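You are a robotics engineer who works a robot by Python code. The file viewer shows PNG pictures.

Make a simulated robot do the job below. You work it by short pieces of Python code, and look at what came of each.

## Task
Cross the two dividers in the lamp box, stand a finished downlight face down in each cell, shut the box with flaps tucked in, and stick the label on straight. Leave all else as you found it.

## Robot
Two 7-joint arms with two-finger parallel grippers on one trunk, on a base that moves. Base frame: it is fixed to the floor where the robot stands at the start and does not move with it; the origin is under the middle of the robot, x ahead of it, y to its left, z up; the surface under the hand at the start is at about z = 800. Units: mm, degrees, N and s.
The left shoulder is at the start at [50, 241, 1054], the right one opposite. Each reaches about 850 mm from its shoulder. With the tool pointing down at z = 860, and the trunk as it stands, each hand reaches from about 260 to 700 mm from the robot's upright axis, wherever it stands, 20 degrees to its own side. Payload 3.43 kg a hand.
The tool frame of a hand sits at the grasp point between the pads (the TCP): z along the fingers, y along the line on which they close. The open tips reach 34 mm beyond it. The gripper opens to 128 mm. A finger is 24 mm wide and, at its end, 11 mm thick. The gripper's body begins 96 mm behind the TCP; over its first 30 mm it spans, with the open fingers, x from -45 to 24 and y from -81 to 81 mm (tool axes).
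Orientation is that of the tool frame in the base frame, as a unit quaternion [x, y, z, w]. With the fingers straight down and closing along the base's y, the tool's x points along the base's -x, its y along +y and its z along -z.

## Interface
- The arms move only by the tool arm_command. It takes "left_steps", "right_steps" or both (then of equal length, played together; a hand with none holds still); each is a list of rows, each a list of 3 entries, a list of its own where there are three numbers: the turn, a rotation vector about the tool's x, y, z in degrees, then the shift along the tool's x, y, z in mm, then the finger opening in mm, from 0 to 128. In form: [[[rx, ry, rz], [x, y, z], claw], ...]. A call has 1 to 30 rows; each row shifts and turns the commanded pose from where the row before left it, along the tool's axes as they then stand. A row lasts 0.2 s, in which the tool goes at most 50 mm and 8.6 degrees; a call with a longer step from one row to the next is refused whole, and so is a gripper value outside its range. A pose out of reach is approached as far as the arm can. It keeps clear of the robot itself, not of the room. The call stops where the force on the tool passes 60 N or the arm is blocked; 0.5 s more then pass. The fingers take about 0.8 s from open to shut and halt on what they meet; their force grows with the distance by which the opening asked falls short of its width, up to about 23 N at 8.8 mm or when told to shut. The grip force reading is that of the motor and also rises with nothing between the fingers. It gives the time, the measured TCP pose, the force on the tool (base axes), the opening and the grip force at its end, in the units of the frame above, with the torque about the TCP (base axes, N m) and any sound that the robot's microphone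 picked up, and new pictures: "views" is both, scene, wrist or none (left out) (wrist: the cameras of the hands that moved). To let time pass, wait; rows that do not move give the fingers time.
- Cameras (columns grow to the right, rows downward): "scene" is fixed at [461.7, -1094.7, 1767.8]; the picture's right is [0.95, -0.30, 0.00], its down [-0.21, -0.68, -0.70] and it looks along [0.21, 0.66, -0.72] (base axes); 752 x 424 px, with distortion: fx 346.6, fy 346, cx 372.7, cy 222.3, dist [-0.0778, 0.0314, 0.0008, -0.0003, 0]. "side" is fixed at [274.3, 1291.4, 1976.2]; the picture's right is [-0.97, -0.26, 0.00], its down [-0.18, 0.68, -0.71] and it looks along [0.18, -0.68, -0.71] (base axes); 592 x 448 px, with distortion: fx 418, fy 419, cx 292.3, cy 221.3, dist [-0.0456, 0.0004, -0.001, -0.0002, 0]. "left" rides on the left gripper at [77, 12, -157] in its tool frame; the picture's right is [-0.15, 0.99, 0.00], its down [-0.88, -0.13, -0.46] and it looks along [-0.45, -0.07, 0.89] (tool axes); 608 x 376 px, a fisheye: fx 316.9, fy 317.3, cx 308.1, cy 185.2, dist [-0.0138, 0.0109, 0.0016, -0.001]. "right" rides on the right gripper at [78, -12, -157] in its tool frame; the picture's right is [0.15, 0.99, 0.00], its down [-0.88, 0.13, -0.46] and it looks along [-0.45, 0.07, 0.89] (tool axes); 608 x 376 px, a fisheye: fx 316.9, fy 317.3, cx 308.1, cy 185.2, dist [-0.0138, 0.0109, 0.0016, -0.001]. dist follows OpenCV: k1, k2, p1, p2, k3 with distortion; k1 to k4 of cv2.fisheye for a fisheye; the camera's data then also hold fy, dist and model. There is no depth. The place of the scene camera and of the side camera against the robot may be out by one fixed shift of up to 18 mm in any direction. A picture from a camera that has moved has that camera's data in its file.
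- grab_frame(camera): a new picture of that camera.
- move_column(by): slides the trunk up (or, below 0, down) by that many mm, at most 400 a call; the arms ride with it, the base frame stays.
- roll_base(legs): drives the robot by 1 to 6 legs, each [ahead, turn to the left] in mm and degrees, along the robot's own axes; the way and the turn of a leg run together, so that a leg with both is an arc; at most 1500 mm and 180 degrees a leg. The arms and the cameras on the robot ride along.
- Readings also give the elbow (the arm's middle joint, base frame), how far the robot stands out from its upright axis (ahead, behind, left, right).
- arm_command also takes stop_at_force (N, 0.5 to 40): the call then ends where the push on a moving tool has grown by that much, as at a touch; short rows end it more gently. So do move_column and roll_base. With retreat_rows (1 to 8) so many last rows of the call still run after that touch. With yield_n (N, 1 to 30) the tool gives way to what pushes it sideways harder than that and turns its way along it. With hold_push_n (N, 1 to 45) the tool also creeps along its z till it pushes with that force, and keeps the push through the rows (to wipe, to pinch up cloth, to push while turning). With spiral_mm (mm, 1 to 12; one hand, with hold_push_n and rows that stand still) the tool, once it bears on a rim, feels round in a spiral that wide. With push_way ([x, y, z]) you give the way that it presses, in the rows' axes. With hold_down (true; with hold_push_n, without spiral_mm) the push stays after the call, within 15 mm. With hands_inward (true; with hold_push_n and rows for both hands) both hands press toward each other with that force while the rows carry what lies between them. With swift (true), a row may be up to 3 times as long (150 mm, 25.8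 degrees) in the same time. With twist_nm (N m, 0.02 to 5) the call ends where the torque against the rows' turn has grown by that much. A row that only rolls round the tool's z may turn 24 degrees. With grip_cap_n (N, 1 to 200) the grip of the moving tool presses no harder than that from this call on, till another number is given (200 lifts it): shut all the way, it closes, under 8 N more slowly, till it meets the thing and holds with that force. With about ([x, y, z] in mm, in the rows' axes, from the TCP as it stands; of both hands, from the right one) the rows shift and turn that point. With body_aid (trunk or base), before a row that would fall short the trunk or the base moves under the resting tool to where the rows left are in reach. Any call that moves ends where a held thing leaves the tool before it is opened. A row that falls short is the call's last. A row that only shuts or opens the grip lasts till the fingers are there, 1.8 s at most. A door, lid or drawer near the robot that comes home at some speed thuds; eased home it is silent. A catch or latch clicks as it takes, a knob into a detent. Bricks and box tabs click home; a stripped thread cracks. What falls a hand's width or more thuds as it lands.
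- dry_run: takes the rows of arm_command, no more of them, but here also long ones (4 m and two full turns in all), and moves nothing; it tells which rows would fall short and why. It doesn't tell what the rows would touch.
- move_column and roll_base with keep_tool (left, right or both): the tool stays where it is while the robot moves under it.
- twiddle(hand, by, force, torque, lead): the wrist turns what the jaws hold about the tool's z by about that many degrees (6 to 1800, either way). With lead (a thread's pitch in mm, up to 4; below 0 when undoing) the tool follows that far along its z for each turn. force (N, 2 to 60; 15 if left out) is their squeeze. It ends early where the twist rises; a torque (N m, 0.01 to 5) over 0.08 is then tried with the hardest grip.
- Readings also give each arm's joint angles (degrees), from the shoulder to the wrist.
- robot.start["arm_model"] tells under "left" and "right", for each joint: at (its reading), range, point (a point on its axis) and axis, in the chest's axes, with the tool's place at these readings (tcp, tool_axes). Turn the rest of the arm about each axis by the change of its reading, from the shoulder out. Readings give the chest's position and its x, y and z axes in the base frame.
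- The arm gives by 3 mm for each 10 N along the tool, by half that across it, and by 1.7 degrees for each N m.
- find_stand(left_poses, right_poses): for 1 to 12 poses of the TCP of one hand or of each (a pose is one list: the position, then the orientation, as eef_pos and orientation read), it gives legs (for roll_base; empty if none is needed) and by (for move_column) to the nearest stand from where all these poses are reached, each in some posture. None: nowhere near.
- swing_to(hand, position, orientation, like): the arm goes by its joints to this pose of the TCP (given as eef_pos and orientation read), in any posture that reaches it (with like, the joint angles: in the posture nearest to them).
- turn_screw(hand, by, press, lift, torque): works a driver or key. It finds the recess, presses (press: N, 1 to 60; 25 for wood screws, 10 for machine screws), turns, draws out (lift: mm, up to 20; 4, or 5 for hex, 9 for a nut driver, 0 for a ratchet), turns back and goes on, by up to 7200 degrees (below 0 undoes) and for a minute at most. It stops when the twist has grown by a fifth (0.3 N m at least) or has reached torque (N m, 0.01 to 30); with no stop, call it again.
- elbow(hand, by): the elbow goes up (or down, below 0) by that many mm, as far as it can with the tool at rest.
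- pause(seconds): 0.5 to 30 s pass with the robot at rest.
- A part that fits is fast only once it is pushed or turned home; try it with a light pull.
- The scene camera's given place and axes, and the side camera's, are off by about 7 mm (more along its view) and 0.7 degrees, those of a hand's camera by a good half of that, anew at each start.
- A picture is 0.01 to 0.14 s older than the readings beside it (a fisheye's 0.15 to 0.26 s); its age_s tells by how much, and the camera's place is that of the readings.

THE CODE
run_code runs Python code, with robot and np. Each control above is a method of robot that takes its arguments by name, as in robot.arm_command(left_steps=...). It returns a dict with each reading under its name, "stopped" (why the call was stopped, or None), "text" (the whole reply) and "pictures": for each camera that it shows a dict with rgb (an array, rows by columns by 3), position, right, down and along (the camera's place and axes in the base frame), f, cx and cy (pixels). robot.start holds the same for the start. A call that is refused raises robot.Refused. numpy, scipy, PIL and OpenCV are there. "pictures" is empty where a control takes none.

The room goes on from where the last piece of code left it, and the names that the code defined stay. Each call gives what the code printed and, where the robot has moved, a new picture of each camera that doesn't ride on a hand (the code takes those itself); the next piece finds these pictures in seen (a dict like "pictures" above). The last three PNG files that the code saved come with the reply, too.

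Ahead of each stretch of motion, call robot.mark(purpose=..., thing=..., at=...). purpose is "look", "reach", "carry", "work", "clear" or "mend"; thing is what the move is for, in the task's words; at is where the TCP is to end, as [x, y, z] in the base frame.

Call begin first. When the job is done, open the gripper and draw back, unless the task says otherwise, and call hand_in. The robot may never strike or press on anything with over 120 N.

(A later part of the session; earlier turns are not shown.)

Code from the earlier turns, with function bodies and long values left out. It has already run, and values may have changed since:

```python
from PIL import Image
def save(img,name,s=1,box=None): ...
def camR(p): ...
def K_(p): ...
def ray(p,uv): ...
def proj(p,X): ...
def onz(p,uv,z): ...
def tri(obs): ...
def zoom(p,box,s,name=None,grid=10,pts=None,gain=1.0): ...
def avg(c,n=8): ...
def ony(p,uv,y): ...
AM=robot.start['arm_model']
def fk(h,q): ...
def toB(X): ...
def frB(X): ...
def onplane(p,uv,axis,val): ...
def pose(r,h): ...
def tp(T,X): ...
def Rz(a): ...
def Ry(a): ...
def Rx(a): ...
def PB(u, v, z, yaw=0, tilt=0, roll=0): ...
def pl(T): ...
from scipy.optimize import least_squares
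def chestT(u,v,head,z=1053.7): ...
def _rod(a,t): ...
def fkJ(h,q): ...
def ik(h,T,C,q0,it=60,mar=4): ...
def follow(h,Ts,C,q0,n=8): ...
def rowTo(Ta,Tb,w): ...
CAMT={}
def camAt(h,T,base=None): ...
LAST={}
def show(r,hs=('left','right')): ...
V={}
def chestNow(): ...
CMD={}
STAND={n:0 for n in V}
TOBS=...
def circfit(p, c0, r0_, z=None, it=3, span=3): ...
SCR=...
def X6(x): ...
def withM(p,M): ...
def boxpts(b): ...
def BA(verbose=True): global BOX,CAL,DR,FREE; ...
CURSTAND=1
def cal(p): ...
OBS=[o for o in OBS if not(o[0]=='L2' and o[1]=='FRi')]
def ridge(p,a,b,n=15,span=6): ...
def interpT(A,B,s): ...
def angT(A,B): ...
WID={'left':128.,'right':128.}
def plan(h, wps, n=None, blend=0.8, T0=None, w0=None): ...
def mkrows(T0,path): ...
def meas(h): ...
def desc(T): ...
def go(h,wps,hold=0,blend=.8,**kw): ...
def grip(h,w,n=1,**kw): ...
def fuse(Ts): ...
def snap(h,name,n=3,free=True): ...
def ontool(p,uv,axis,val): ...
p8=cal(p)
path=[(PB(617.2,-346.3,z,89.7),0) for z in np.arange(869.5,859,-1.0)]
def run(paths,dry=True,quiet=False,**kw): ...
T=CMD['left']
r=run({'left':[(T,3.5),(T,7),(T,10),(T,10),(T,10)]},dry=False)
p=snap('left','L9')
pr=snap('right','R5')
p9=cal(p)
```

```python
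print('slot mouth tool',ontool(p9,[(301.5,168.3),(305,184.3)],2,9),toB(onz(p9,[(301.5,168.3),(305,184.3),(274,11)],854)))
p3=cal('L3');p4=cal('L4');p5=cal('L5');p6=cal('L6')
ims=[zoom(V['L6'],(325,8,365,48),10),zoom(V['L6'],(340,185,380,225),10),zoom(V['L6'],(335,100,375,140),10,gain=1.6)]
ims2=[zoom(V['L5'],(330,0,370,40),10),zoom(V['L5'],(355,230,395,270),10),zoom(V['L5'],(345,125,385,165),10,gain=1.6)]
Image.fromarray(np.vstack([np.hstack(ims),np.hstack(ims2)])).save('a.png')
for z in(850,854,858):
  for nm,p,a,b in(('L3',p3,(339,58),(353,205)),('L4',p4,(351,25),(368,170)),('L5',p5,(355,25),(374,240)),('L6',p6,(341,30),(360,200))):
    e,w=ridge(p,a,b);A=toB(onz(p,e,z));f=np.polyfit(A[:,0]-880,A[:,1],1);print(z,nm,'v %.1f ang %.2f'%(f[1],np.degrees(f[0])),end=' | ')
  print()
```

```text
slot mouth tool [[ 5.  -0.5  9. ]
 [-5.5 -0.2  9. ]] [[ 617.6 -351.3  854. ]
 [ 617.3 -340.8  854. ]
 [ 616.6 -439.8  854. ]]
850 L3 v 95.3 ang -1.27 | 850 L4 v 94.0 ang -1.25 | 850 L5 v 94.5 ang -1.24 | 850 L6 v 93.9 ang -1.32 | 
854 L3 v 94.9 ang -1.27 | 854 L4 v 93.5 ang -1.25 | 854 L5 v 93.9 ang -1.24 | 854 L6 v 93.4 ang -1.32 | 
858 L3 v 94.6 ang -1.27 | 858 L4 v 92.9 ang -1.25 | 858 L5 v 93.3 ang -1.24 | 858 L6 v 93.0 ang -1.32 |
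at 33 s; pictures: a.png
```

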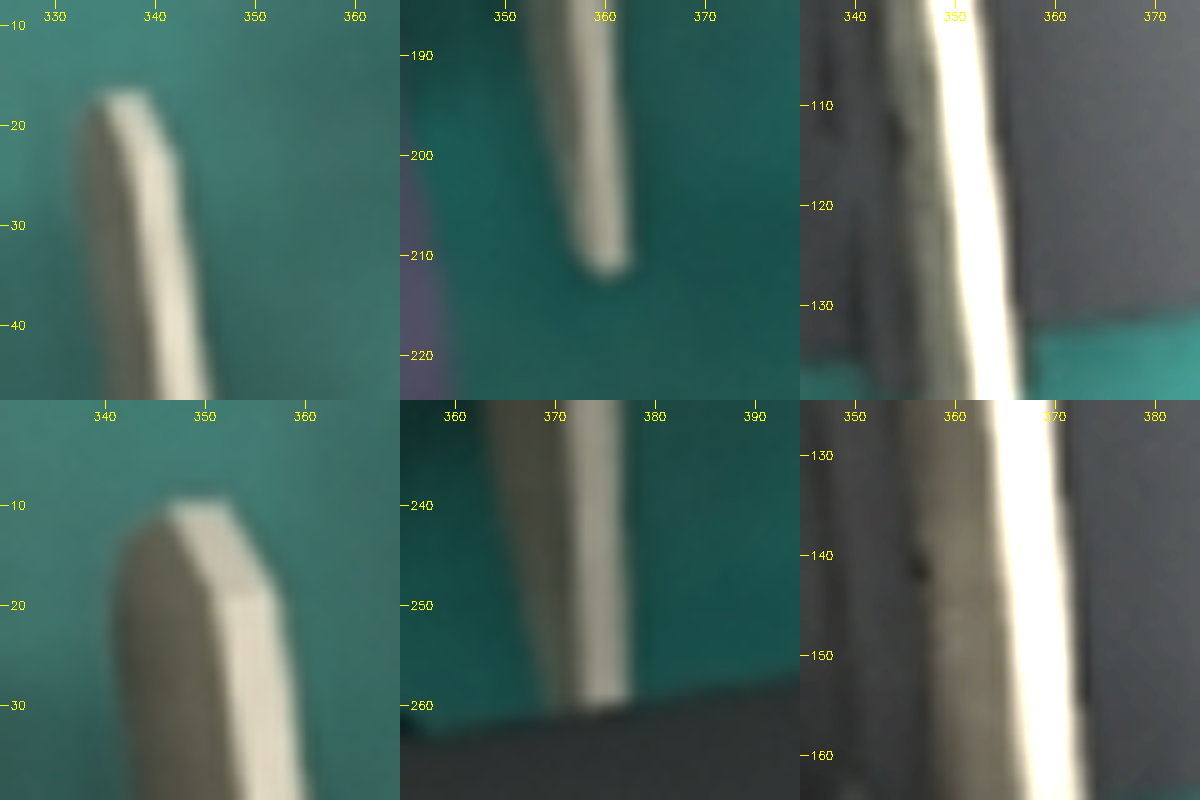

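```python
for z in(853,856):
    print(z,toB(onz(p6,[(340,24),(360.3,211.8)],z)),toB(onz(p5,[(354,19)],z)),toB(onz(p3,[(353.8,217),(290,46.5),(317,229.3),(304.6,143.7)],z)))
r=go('left',[(PB(617.2,-346.3,868,89.7),22,3),(PB(617.2,-346.3,905,89.7),24,15),(PB(612,-330,945,89.7),24,25)],quiet=True,dry=True) if False else None
robot.mark(purpose='reach',thing='divider with the slot down',at=pl(PB(904,93.3,865))[:3])
wps=[(PB(617.2,-346.3,867,89.7),22,2.5),(PB(617.2,-346.3,912,89.7),24,16),(PB(606,-270,940,89.7),24,30),(PB(615,-110,945,70),24,42),(PB(760,50,945,20),24,42),(PB(903,93.3,925,-1.25),24,36),(PB(903,93.3,865,-1.25),24,15)]
pth=plan('left',wps,blend=.7);print(len(pth))
r=run({'left':pth})
p=snap('left','L10');pr=snap('right','R6')
save(np.vstack([p['rgb'],pr['rgb']]),'a.png',2)
```

```text
853 [[797.   95.7 853. ]
 [963.5  91.4 853. ]] [[797.   95.8 853. ]] [[970.5  92.9 853. ]
 [791.   56.5 853. ]
 [979.5  52.1 853. ]
 [881.9  54.5 853. ]]
856 [[797.1  95.4 856. ]
 [961.6  91.1 856. ]] [[797.   95.4 856. ]] [[968.5  92.6 856. ]
 [790.9  56.6 856. ]
 [977.4  52.3 856. ]
 [880.8  54.7 856. ]]
28
t 38.9 stopped None
left uvz [903.1  93.6 863.8] x [-1.0, 0.021, 0.004] z [-0.004, 0.002, -1.0] F [ 0.5 -0.7 -0.6] w 24.1 g 0.0 q [97.0, 46.0, -114.0, 54.0, -74.0, 78.0, -152.0]
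  cmd uvz [903.   93.3 865. ] x [-1.0, 0.022, 0.0] z [0.0, 0.0, -1.0] 
  cam uvz [903.   92.9 862.8] x [-1.0, 0.02, 0.003] z [-0.002, 0.003, -1.0] M [0.02, 0.01, 0.0]
at 39 s; pictures: scene, side, a.png
```

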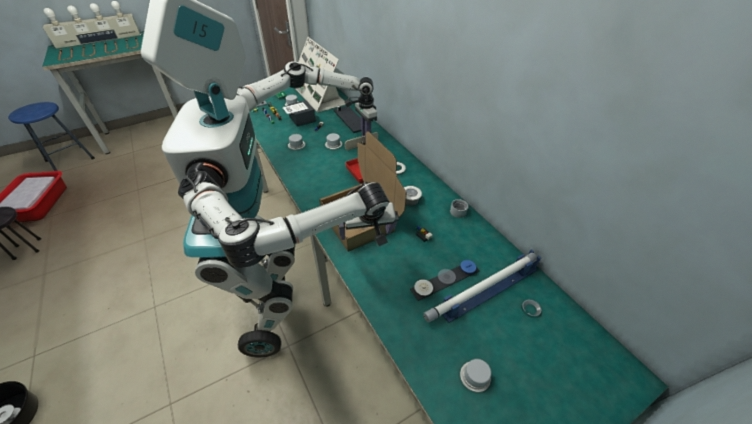

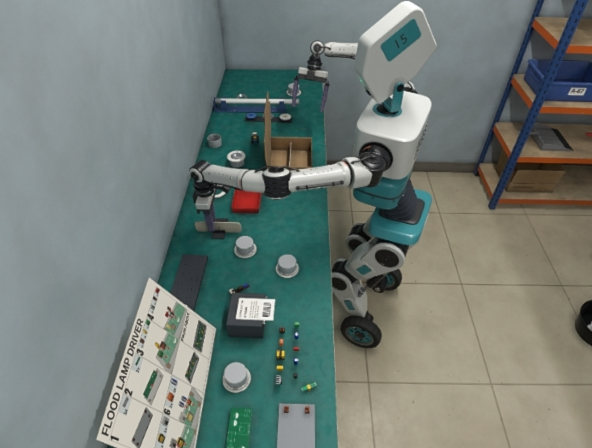

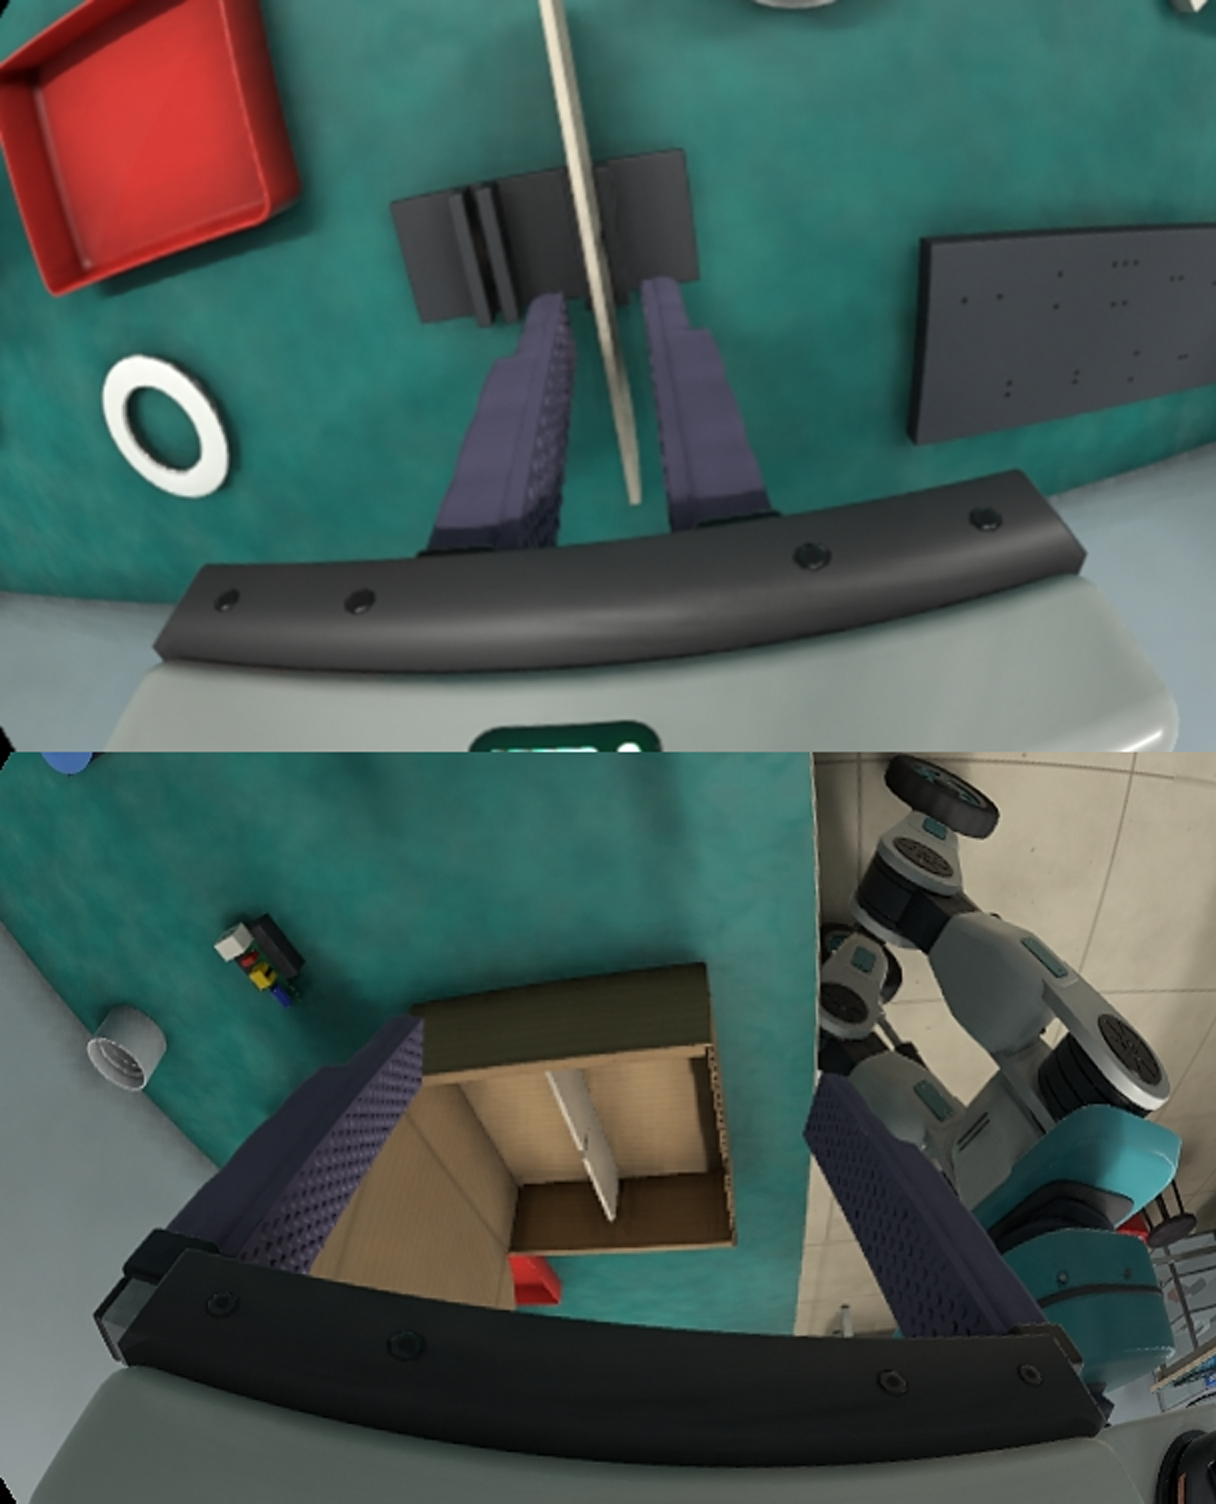

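```python
T=PB(903,92.9,865,-1.25)
run({'left':[(T,12),(T,0),(T,0),(T,0)]},dry=False,quiet=True)
p=snap('left','L11')
robot.mark(purpose='carry',thing='divider with the slot down',at=pl(PB(639.3,-346,863))[:3])
wps=[(PB(903,92.9,895,-1.25),0,13),(PB(895,90,945,-1.25),0,28),(PB(720,30,960,-0.3),0,40),(PB(622,-110,958,-0.3),0,40),(PB(622,-270,955,-0.3),0,40),(PB(639.3,-346,940,-0.3),0,28)]
r=go('left',wps)
p=snap('left','L12');pr=snap('right','R7')
save(p['rgb'],'a.png',2);zoom(pr,(210,130,380,290),7,'b.png',gain=1.4)
```

```text
t 44.7 stopped None
left uvz [ 639.1 -346.   939.9] x [-1.0, 0.003, 0.002] z [-0.002, -0.002, -1.0] F [-1.6 -0.   0.3] w 2.2 g 22.6 q [103.0, -6.0, -104.0, 58.0, -70.0, 84.0, -95.0]
  cmd uvz [ 639.3 -346.   940. ] x [-1.0, 0.005, 0.0] z [0.0, 0.0, -1.0] 
  cam uvz [ 638.7 -346.1  938.6] x [-1.0, 0.002, 0.003] z [-0.003, -0.001, -1.0] M [0.02, -0.01, 0.02]
at 45 s; pictures: scene, side, a.png, b.png
```

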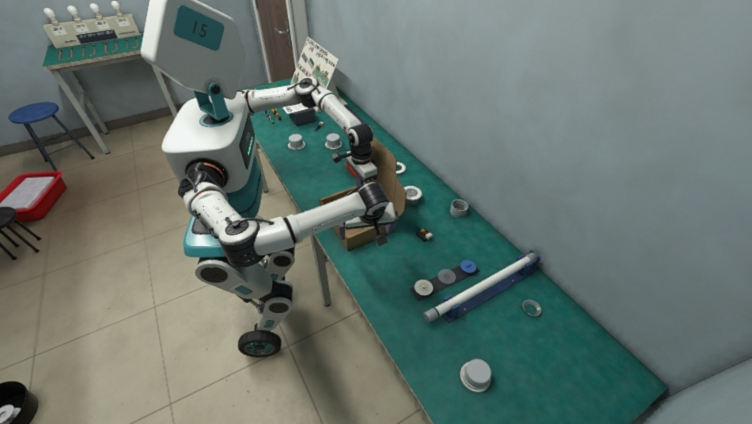

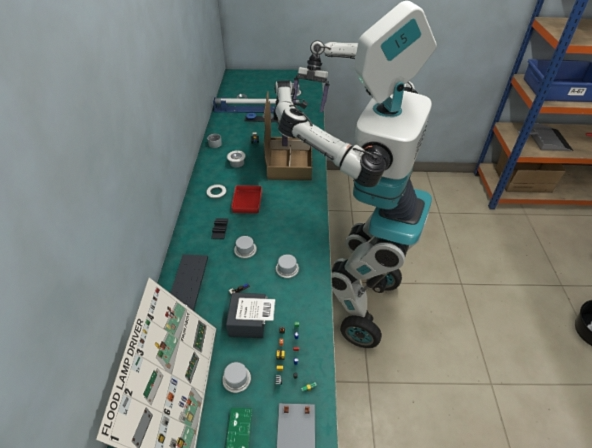

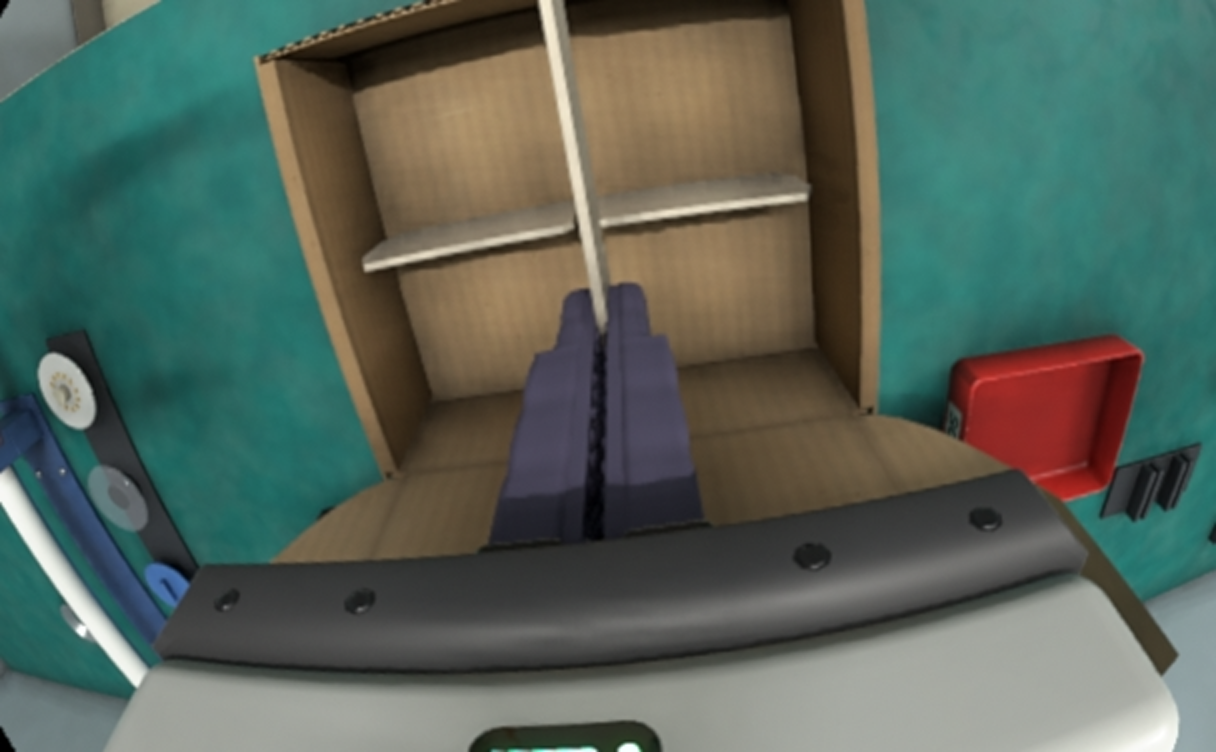

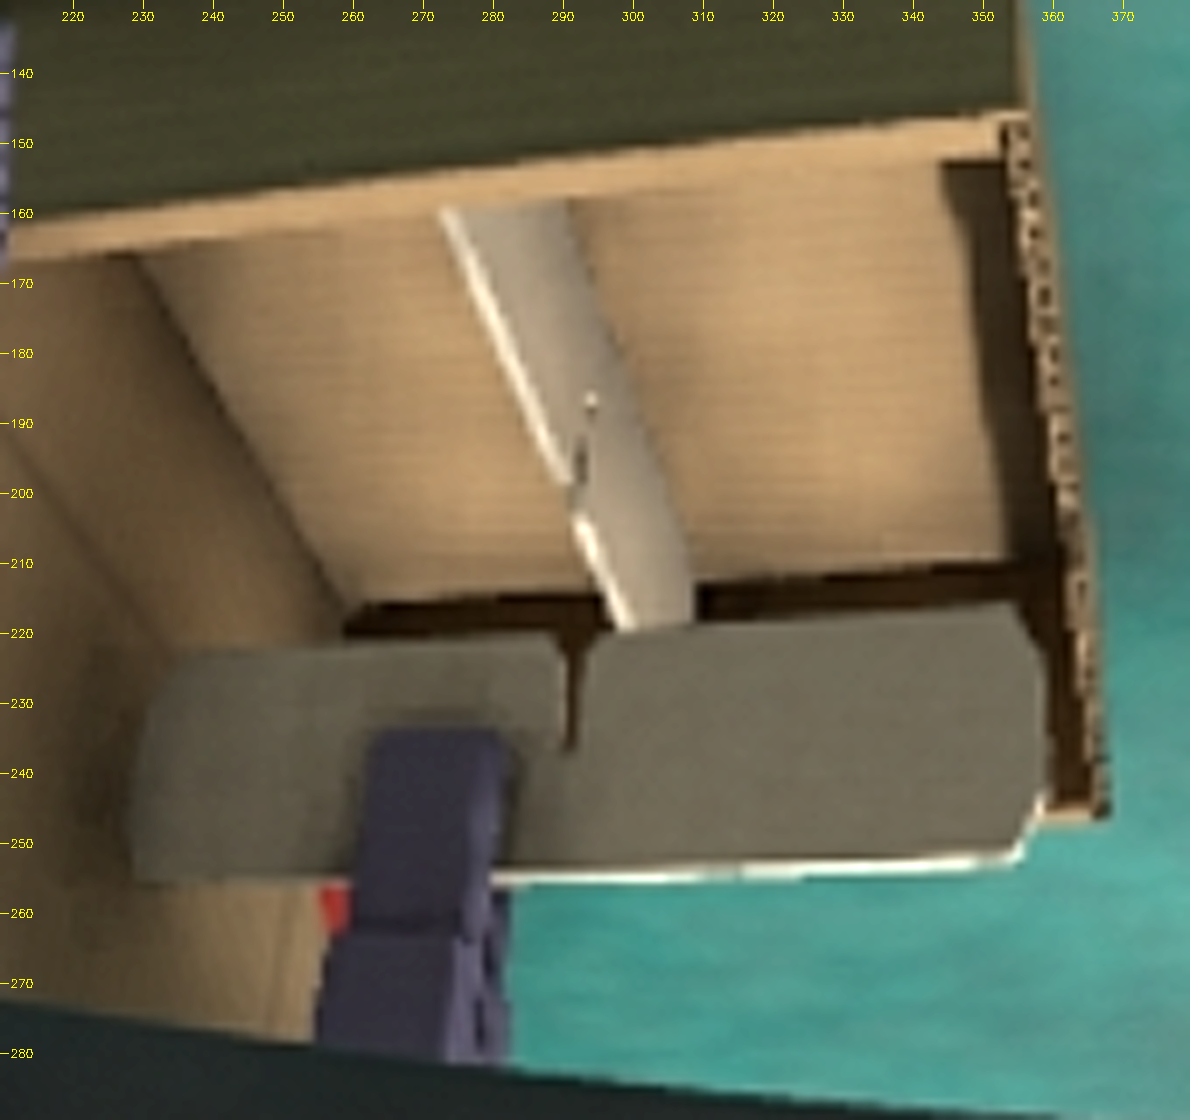

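```python
r7=cal('R7');p12=cal('L12')
print('div2 slot',onplane(r7,[(291,220),(290.9,237),(234,222.5),(353.5,215.5),(228,242),(359.3,235)],1,-346.3))
print('div1 slot',onplane(r7,[(291,200.8),(294,186.7)],1,-345))
e,w=ridge(r7,(275,163),(297,216),span=3);A=toB(onz(r7,e,855));print(A[:,0])
zoom(p12,(240,70,350,170),11,'a.png',gain=1.4,pts=proj(p12,frB([[617.3,-346+s,855] for s in(-93.6,-5.2,5.2,93.6)]+[[617.3+d,-346,877] for d in(-20,0,20)])))
zoom(p12,(115,15,450,250),4,'b.png',gain=1.4,pts=proj(p12,list(boxpts(BOX).values())+list(frB([[617.3,-346+s,855] for s in(-93.6,-5.2,5.2,93.6)]))))
print(toB(onz(p12,[(183,133.5),(403,98)],855)))
```

```text
div2 slot [[ 613.6 -346.3  883.8]
 [ 611.4 -346.3  909.7]
 [ 697.2 -346.3  882.6]
 [ 531.  -346.3  883.7]
 [ 700.2 -346.3  913.7]
 [ 524.4 -346.3  912.8]]
div1 slot [[ 616.8 -345.   851.4]
 [ 614.7 -345.   826.9]]
[614.7 614.5 615.  614.8 615.  615.  614.9 615.  615.3 614.9 619.2 615.3 615.4 614.4 614.6]
[[ 618.6 -446.   855. ]
 [ 619.3 -263.5  855. ]]
at 45 s; pictures: a.png, b.png
```

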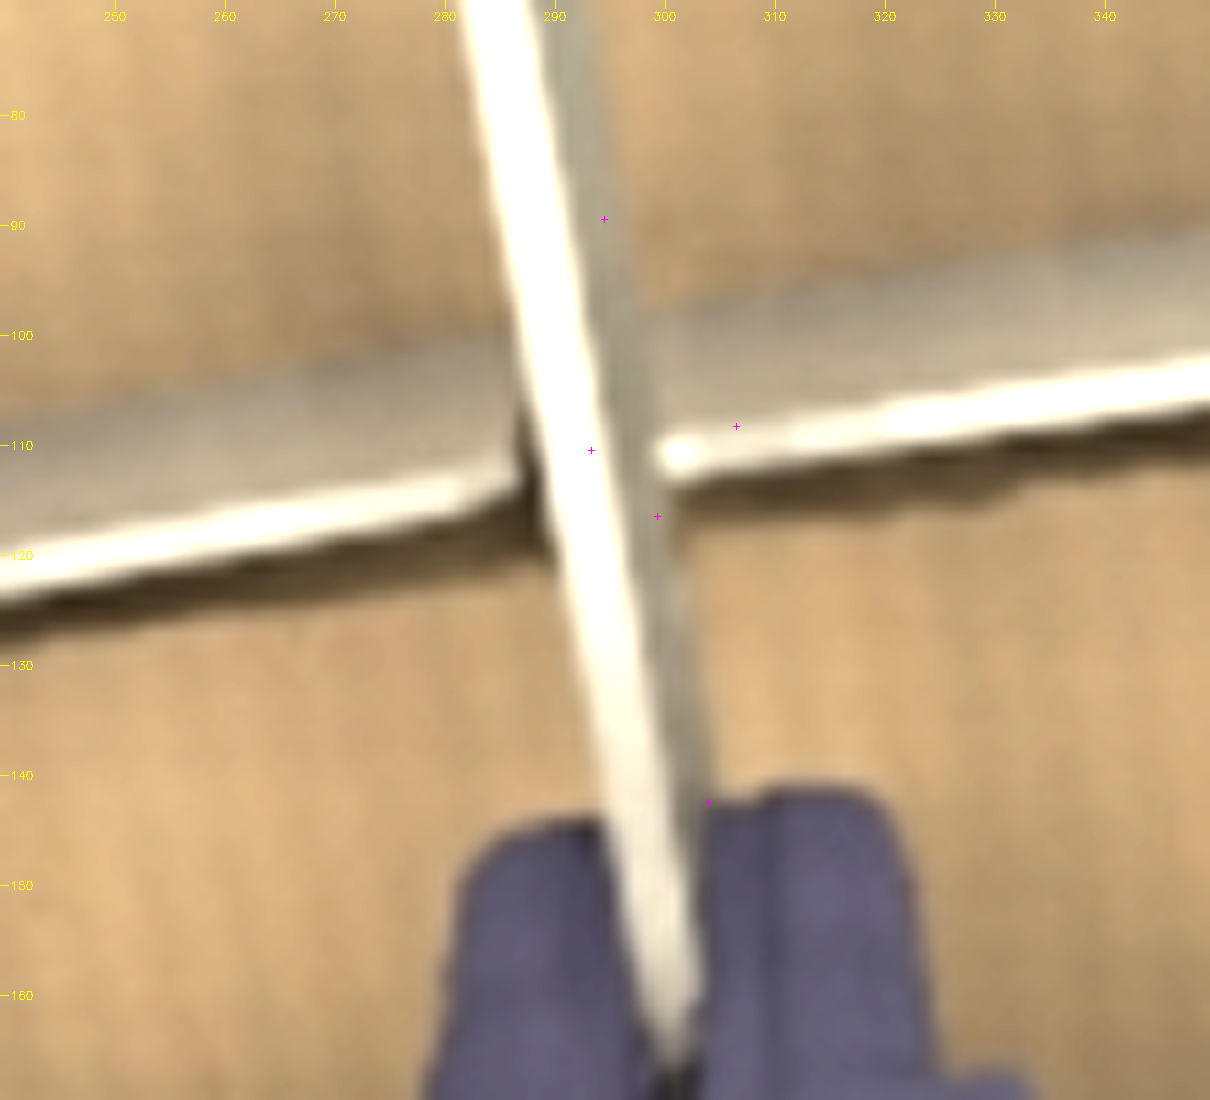

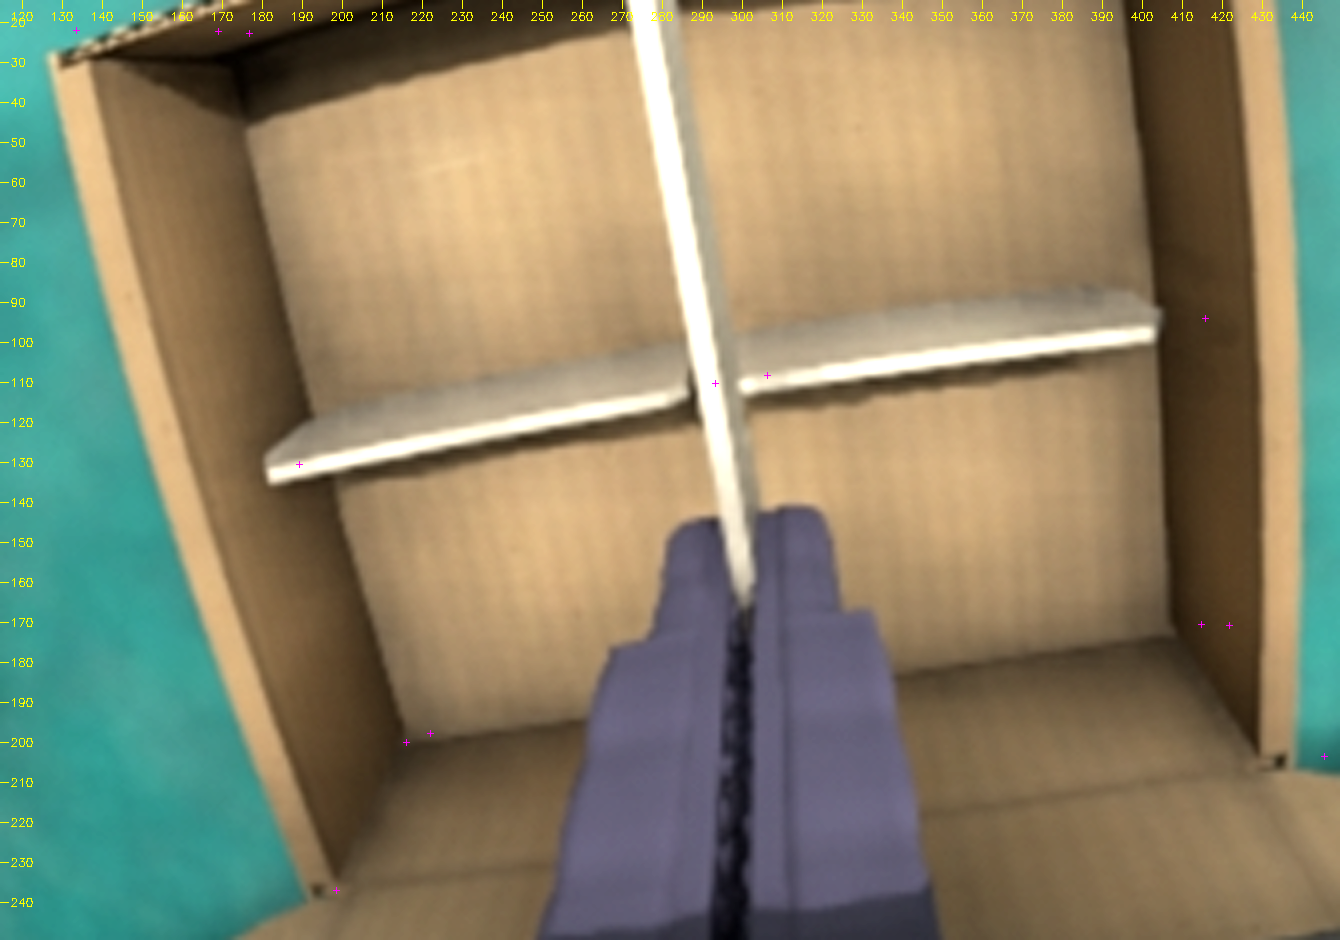

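```python
qs={'L0':AM['left']['at'],'L1':AM['left']['at'],'L2':AM['left']['at'],'R0':AM['right']['at'],
'L3':[112,48,-114,68,-74,90,-140],'L4':[100,45,-116,63,-74,77,-143],'L5':[100,45,-116,63,-74,77,-143],'L6':[108,45,-114,63,-74,86,-143],'L7':[109,-7,-110,64,-63,79,-2],
'L8':[102,-9,-116,63,-66,72,-2],'L9':[102,-9,-116,63,-66,72,-2],'L10':[97,46,-114,54,-74,78,-152],'L11':[97,46,-114,54,-74,78,-152],'L12':[103,-6,-104,58,-70,84,-95]}
for n in('R1','R2','R3','R4','R5','R6','R7'):qs[n]=[113,58.4,-109,81.6,-54.4,84.4,107.2]
for n,q in qs.items():V[n]['q']=np.array(q,float)
_snap2=snap
def snap(h,name,n=3,free=True):
    p=_snap2(h,name,n,free)
    if h in CAMT:p['q']=np.array(LAST['r'][h+'_joint angles'])
    return p
def Jtool(h,q):
    T,ps,J=fkJ(h,q);R=T[:3,:3];return np.vstack([R.T@J[:3]*np.pi/180,R.T@J[3:]/200])
for k,u,v in[('FRt',126.3,27.6),('BRt',191.5,239.5),('BLt',438.5,206.8),('BRi',216.5,200),('BLi',407.5,173.3),('FRi',173,31),('d1R',182,133.3),('d1s',292.8,112.5)]:OBS.append(('L12',k,u,v))
OBS+=[('L9','d1R',274,11),('L9','d1s',303.2,176.3),('R7','d1s',291,200.8),('L8','BRi',158.5,37.5),('L8','BLi',226,260),('L8','FLi',422,234),('L8','BRt',102,28.5),
('L10','rk1',195,101.3),('L10','rk2',341.2,74.3),('L10','rk3',350,139.3),('L10','rk4',211,161.7),('R7','FRt',356.2,145.4),('R7','FLt',368.2,246.1)]
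def BA(verbose=True,sq=0.35,sv=.5,st_=.6):
    global CAL,BOX,FREE,DR,DQ,DV,DT
    names=sorted({o[1] for o in OBS}-set(boxpts(np.ones(9))));views=sorted({o[0] for o in OBS if V[o[0]]['hand'] in CAMT})
    stands=sorted({STAND.get(n,CURSTAND) for n in views}-{1})
    cams=['left','right','scene','side'];JT={n:Jtool(V[n]['hand'],V[n]['q']) for n in views}
    P0=[tri([(cal0(o[0]),o[2:]) for o in OBS if o[1]==n])[0] for n in names]
    x0=np.r_[np.zeros(24),[616,-345,0,196,228,799,69,3,8],[23,-104,29,23,-104,53],np.zeros(14+12),np.zeros(6*len(views)),np.zeros(3*len(stands)),np.ravel(P0)]
    byv={}
    for o in OBS:byv.setdefault(o[0],[]).append(o)
    def unpack(x):
        c={k:x[6*i:6*i+6] for i,k in enumerate(cams)};b=x[24:33];s=x[33:39].reshape(2,3);dq={'left':x[39:46],'right':x[46:53]};dt={'left':x[53:59],'right':x[59:65]};k=65
        dv={n:x[k+6*i:k+6*i+6] for i,n in enumerate(views)};k+=6*len(views)
        ds={n:x[k+3*i:k+3*i+3] for i,n in enumerate(stands)};k+=3*len(stands)
        return c,b,s,dv,ds,dict(zip(names,x[k:].reshape(-1,3))),dq,dt
    def res(x,det=False):
        c,b,s,dv,ds,F,dq,dt=unpack(x);F={**F,**boxpts(b)};out=[];dd=[];CM={h:CAMT[h]@X6(c[h]) for h in CAMT}
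        for n,os_ in byv.items():
            p=V[n];h=p['hand']
            if h in CAMT:
                M=p['Tc']@X6(dv[n]+JT[n]@dq[h]+dt[h])@CM[h];st=STAND.get(n,CURSTAND)
                if st in ds: M=X6([ds[st][0],ds[st][1],0,0,0,ds[st][2]])@M
            else:
                M=np.eye(4);M[:3,:3]=camR(p).T;M[:3,3]=p['position'];M=M@X6(c[h])
            E=proj(withM(p,M),[F[o[1]] for o in os_])-np.array([o[2:] for o in os_]);out+=list(E.ravel()/(.6 if h in CAMT else .4))
            if det:dd+=[(n,o[1],e.round(1)) for o,e in zip(os_,E)]
        for h in CAMT:
            ct=withM(V['L0'],CM[h]);A=[t for t in TOBS if t[0]==h];B=[t for t in SCR if t[0]==h]
            E=proj(ct,[t[1] for t in A]+[[s[t[2]][0],t[1]*s[t[2]][2],s[t[2]][1]] for t in B])-np.array([t[-2:] for t in A+B]);out+=list(E.ravel()/.9)
            if det:dd+=[(h,'tool',e.round(1)) for e in E]
        for h in cams: out+=list(c[h]/(np.r_[[2.5]*3,[.35]*3] if h in CAMT else np.r_[[12]*3,[.6]*3]))
        for n in views: out+=list(dv[n]/np.r_[[sv]*3,[sv/5]*3])
        for n in stands: out+=list(ds[n]/[2,2,.2])
        for h in CAMT: out+=list(dq[h]/sq)+list(dt[h]/np.r_[[st_]*3,[st_/5]*3])
        out+=[(b[7]-3)/.5,(b[8]-8)/1.5]
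        return dd if det else np.array(out)
    f=least_squares(res,x0,loss='soft_l1',f_scale=2,x_scale='jac',max_nfev=12)
    CAL,BOX,s,DV,DR,FREE,DQ,DT=unpack(f.x)
    print('cost',f.cost,len(f.fun));[print(k,v.round(2).tolist()) for k,v in CAL.items()];print('box',BOX);print('stand',DR);print({h:DQ[h].round(2).tolist() for h in DQ},{h:DT[h].round(2).tolist() for h in DT})
    if verbose:
        print({k:toB(v) for k,v in FREE.items()})
        print([d for d in res(f.x,True) if np.abs(d[2]).max()>1.2])
        for n in views: print(n,toB(trueT(V[n],n)[:3,3]-V[n]['Tc'][:3,3]),DV[n][:3],end=' ; ')
cal0=cal
def trueT(p,n=None):
    h=p['hand'];return p['Tc']@X6((DV[n] if n in DV else 0)+Jtool(h,p['q'])@DQ[h]+DT[h])
import time;t0=time.time();BA();print(time.time()-t0)
```

```text
cost 107.86650405573383 327
left [1.39, -0.93, -1.58, -0.03, 0.22, 0.64]
right [-1.73, -2.22, 5.46, -0.06, 0.24, 0.16]
scene [-1.2, 4.42, 1.05, -0.48, -0.01, -0.48]
side [3.26, 4.61, -10.6, -0.24, 0.08, 0.24]
box [ 615.1 -345.3   -0.2  195.7  228.9  798.7   70.1    3.8   10.3]
stand {0: array([-1.1,  0.1, -0.1])}
{'left': [-0.05, 0.01, 0.11, -0.11, 0.17, 0.23, -0.15], 'right': [-0.1, 0.13, -0.06, -0.22, 0.07, 0.03, -0.28]} {'left': [0.54, 0.76, -0.02, 0.05, -0.06, 0.02], 'right': [0.76, -0.92, -0.2, -0.02, -0.01, -0.04]}
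{'d1R': array([ 615.2, -440.9,  855.2]), 'd1s': array([ 616.4, -346. ,  851.4]), 'lampA': array([767.6, 181.3, 839.9]), 'lampB': array([607.3, 266.7, 840.2]), 'lampC': array([741.3, 679.1, 840.1]), 'rk1': array([853.2,  19.6, 796.3]), 'rk2': array([854.9, 129.7, 799.2]), 'rk3': array([904.2, 128.9, 799.8]), 'rk4': array([903.2,  18.7, 798. ])}
[('L3', 'rk3', array([-0.8, -1.3])), ('L2', 'FLt', array([-0.9,  1.6])), ('R1', 'BRb', array([ 1.3, -1.2])), ('S0', 'BLi', array([ 0.4, -1.3])), ('L12', 'FRi', array([-1.1, -3.4])), ('right', 'tool', array([ 1.4, -0.8])), ('right', 'tool', array([1. , 1.3]))]
L0 [-0.9  0.9  0.7] [-0.1 -0.  -0.1] ; L10 [-0.8  1.1  0.7] [-0.5  0.4 -0.5] ; L12 [-2.2  5.8 -0. ] [1.  4.6 0.3] ; L2 [-0.2  0.9  0.9] [-0.6  0.  -0.3] ; L3 [-3.4  0.1 -0.5] [ 2.1 -0.7  0.8] ; L4 [-0.9  0.8  0.1] [-0.4  0.   0.1] ; L7 [-1.5  0.4 -0.1] [-0.6  0.   0.5] ; L8 [-1.2 -0.6  1.7] [ 0.4 -0.3 -1.4] ; L9 [-1.3 -0.7  0.2] [ 0.5 -0.1  0.2] ; R0 [-0.4 -2.2 -0.2] [ 0.2 -0.1 -0.1] ; R1 [ 0.5 -2.5 -0.9] [-0.2 -0.   0. ] ; R2 [-0.  -3.1 -1.1] [ 0.4 -0.1 -0.1] ; R7 [ 0.2 -2.8 -1.1] [ 0.1 -0.2  0. ] ; 5.328879117965698
at 45 s; pictures: none, as the robot has not moved
```

```python
pa=robot.grab_frame(camera='left')['pictures']['left'];pb=robot.grab_frame(camera='right')['pictures']['right']
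print(pa['position'],V['L12']['position'],pa['age_s'])
Image.fromarray(np.hstack([zoom(V['L12'],(160,70,440,250),2,gain=1.3,grid=20),zoom(pa,(160,70,440,250),2,gain=1.3,grid=20)])).save('a.png')
Image.fromarray(np.hstack([zoom(V['R7'],(250,170,330,260),7,gain=1.3),zoom(pb,(250,170,330,260),7,gain=1.3)])).save('b.png')
print(np.abs(pa['rgb'].astype(float)-V['L12']['rgb']).mean())
r=LAST['r'];print(r['text']);print(toB((chestNow()@fkJ('left',r['left_joint angles'])[0])[:3,3]))
```

```text
[ 624.2 -194.4 1095.8] [ 624.2 -194.4 1095.8] 0.238
1.4016103256812242
t: 44.7
left_eef_pos: [701.9, -188.5, 939.9]
left_orientation: [-0.115, 0.993, -0.001, -0.001]
left_force: [-1.6, -0.4, 0.3]
left_moment: [0.02, -0.01, 0.02]
left_width: 2.2
left_finger_force: 22.6
left_joint angles: [102.9, -6.5, -104.5, 58.3, -70.4, 83.5, -94.7]
left_elbow: [591.8, 92.7, 1199.9]
right_eef_pos: [651.8, -418.4, 1000.0]
right_orientation: [-0.65, 0.728, 0.145, 0.162]
right_force: [-0.8, -0.1, 0.0]
right_moment: [0.02, -0.01, 0.03]
right_width: 127.9
right_finger_force: 0.2
right_joint angles: [112.0, 58.6, -108.7, 82.0, -55.1, 84.1, 107.3]
right_elbow: [343.2, -556.5, 1198.3]
left joints allow a turn about the tool's z of: [70.0, -260.0]
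trunk travel left (down, up): [-310.0, 91.0]
robot x, y, heading: [218.8, -32.7, -9.9]
stands out: [581.0, 280.0, 297.0, 560.0]
chest position: [215.4, -32.6, 1138.9]
chest axes: [[0.9847, -0.174, 0.0], [0.174, 0.9847, 0.0002], [0.0, -0.0002, 1.0]]
stops so far: 1
[ 638.1 -345.7  939.2]
at 45 s; pictures: a.png, b.png
```

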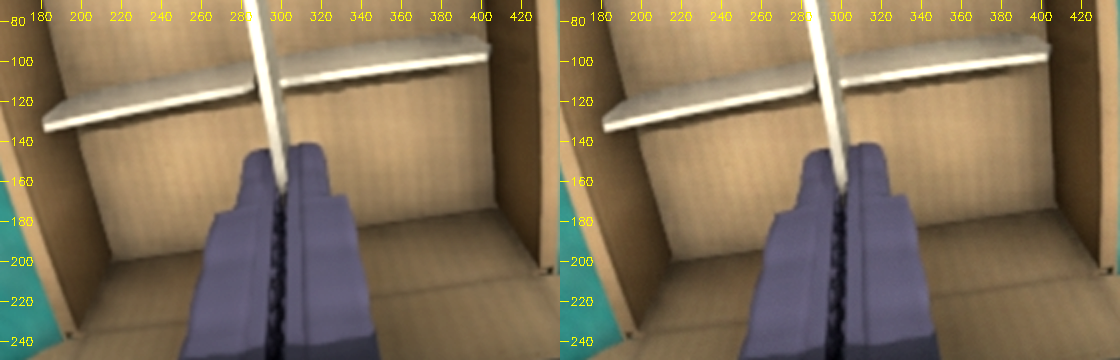

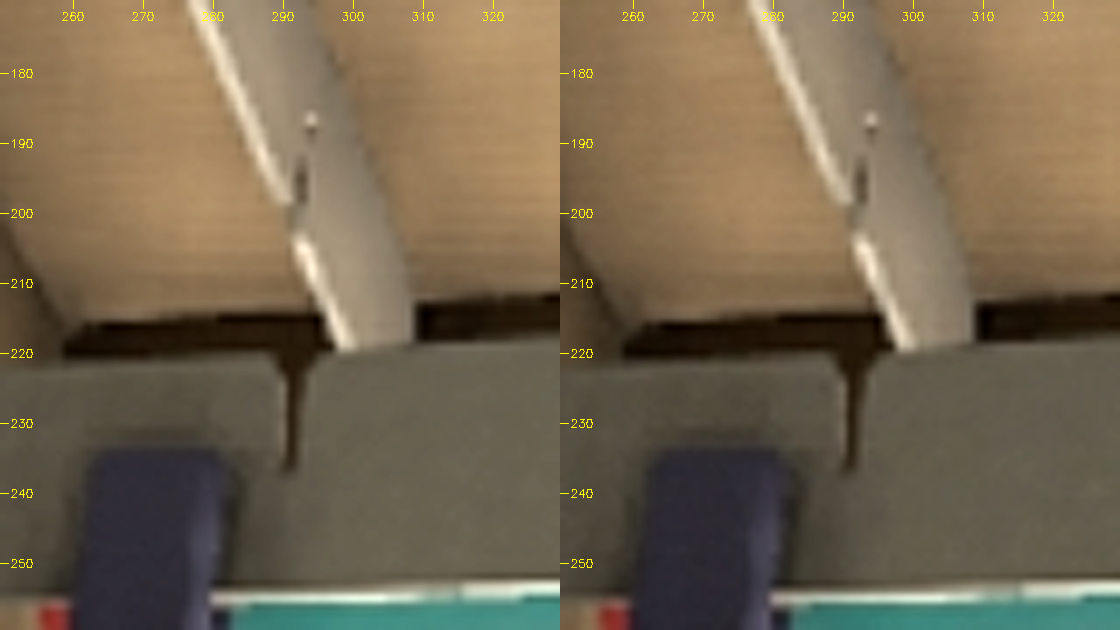

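```python
r=robot.pause(seconds=0.5);show(r,('left',))
p=snap('left','L13');pr=snap('right','R8');p13=cal(p);r8=cal(pr)
zoom(p13,(115,15,450,250),4,'a.png',gain=1.3,pts=proj(p13,list(boxpts(BOX).values())+list(frB([[617.3,-346+s,855] for s in(-93.6,-5.2,5.2,93.6)]))))
zoom(pr,(210,130,380,290),7,'b.png',gain=1.4)
```

```text
t 45.2 stopped None
left uvz [ 638.9 -343.6  940.8] x [-1.0, 0.001, 0.0] z [-0.0, -0.002, -1.0] F [ 0.3 -0.2  0.3] w 2.2 g 22.3 q [103.0, -6.0, -104.0, 59.0, -70.0, 83.0, -95.0]
at 45 s; pictures: scene, side, a.png, b.png
```

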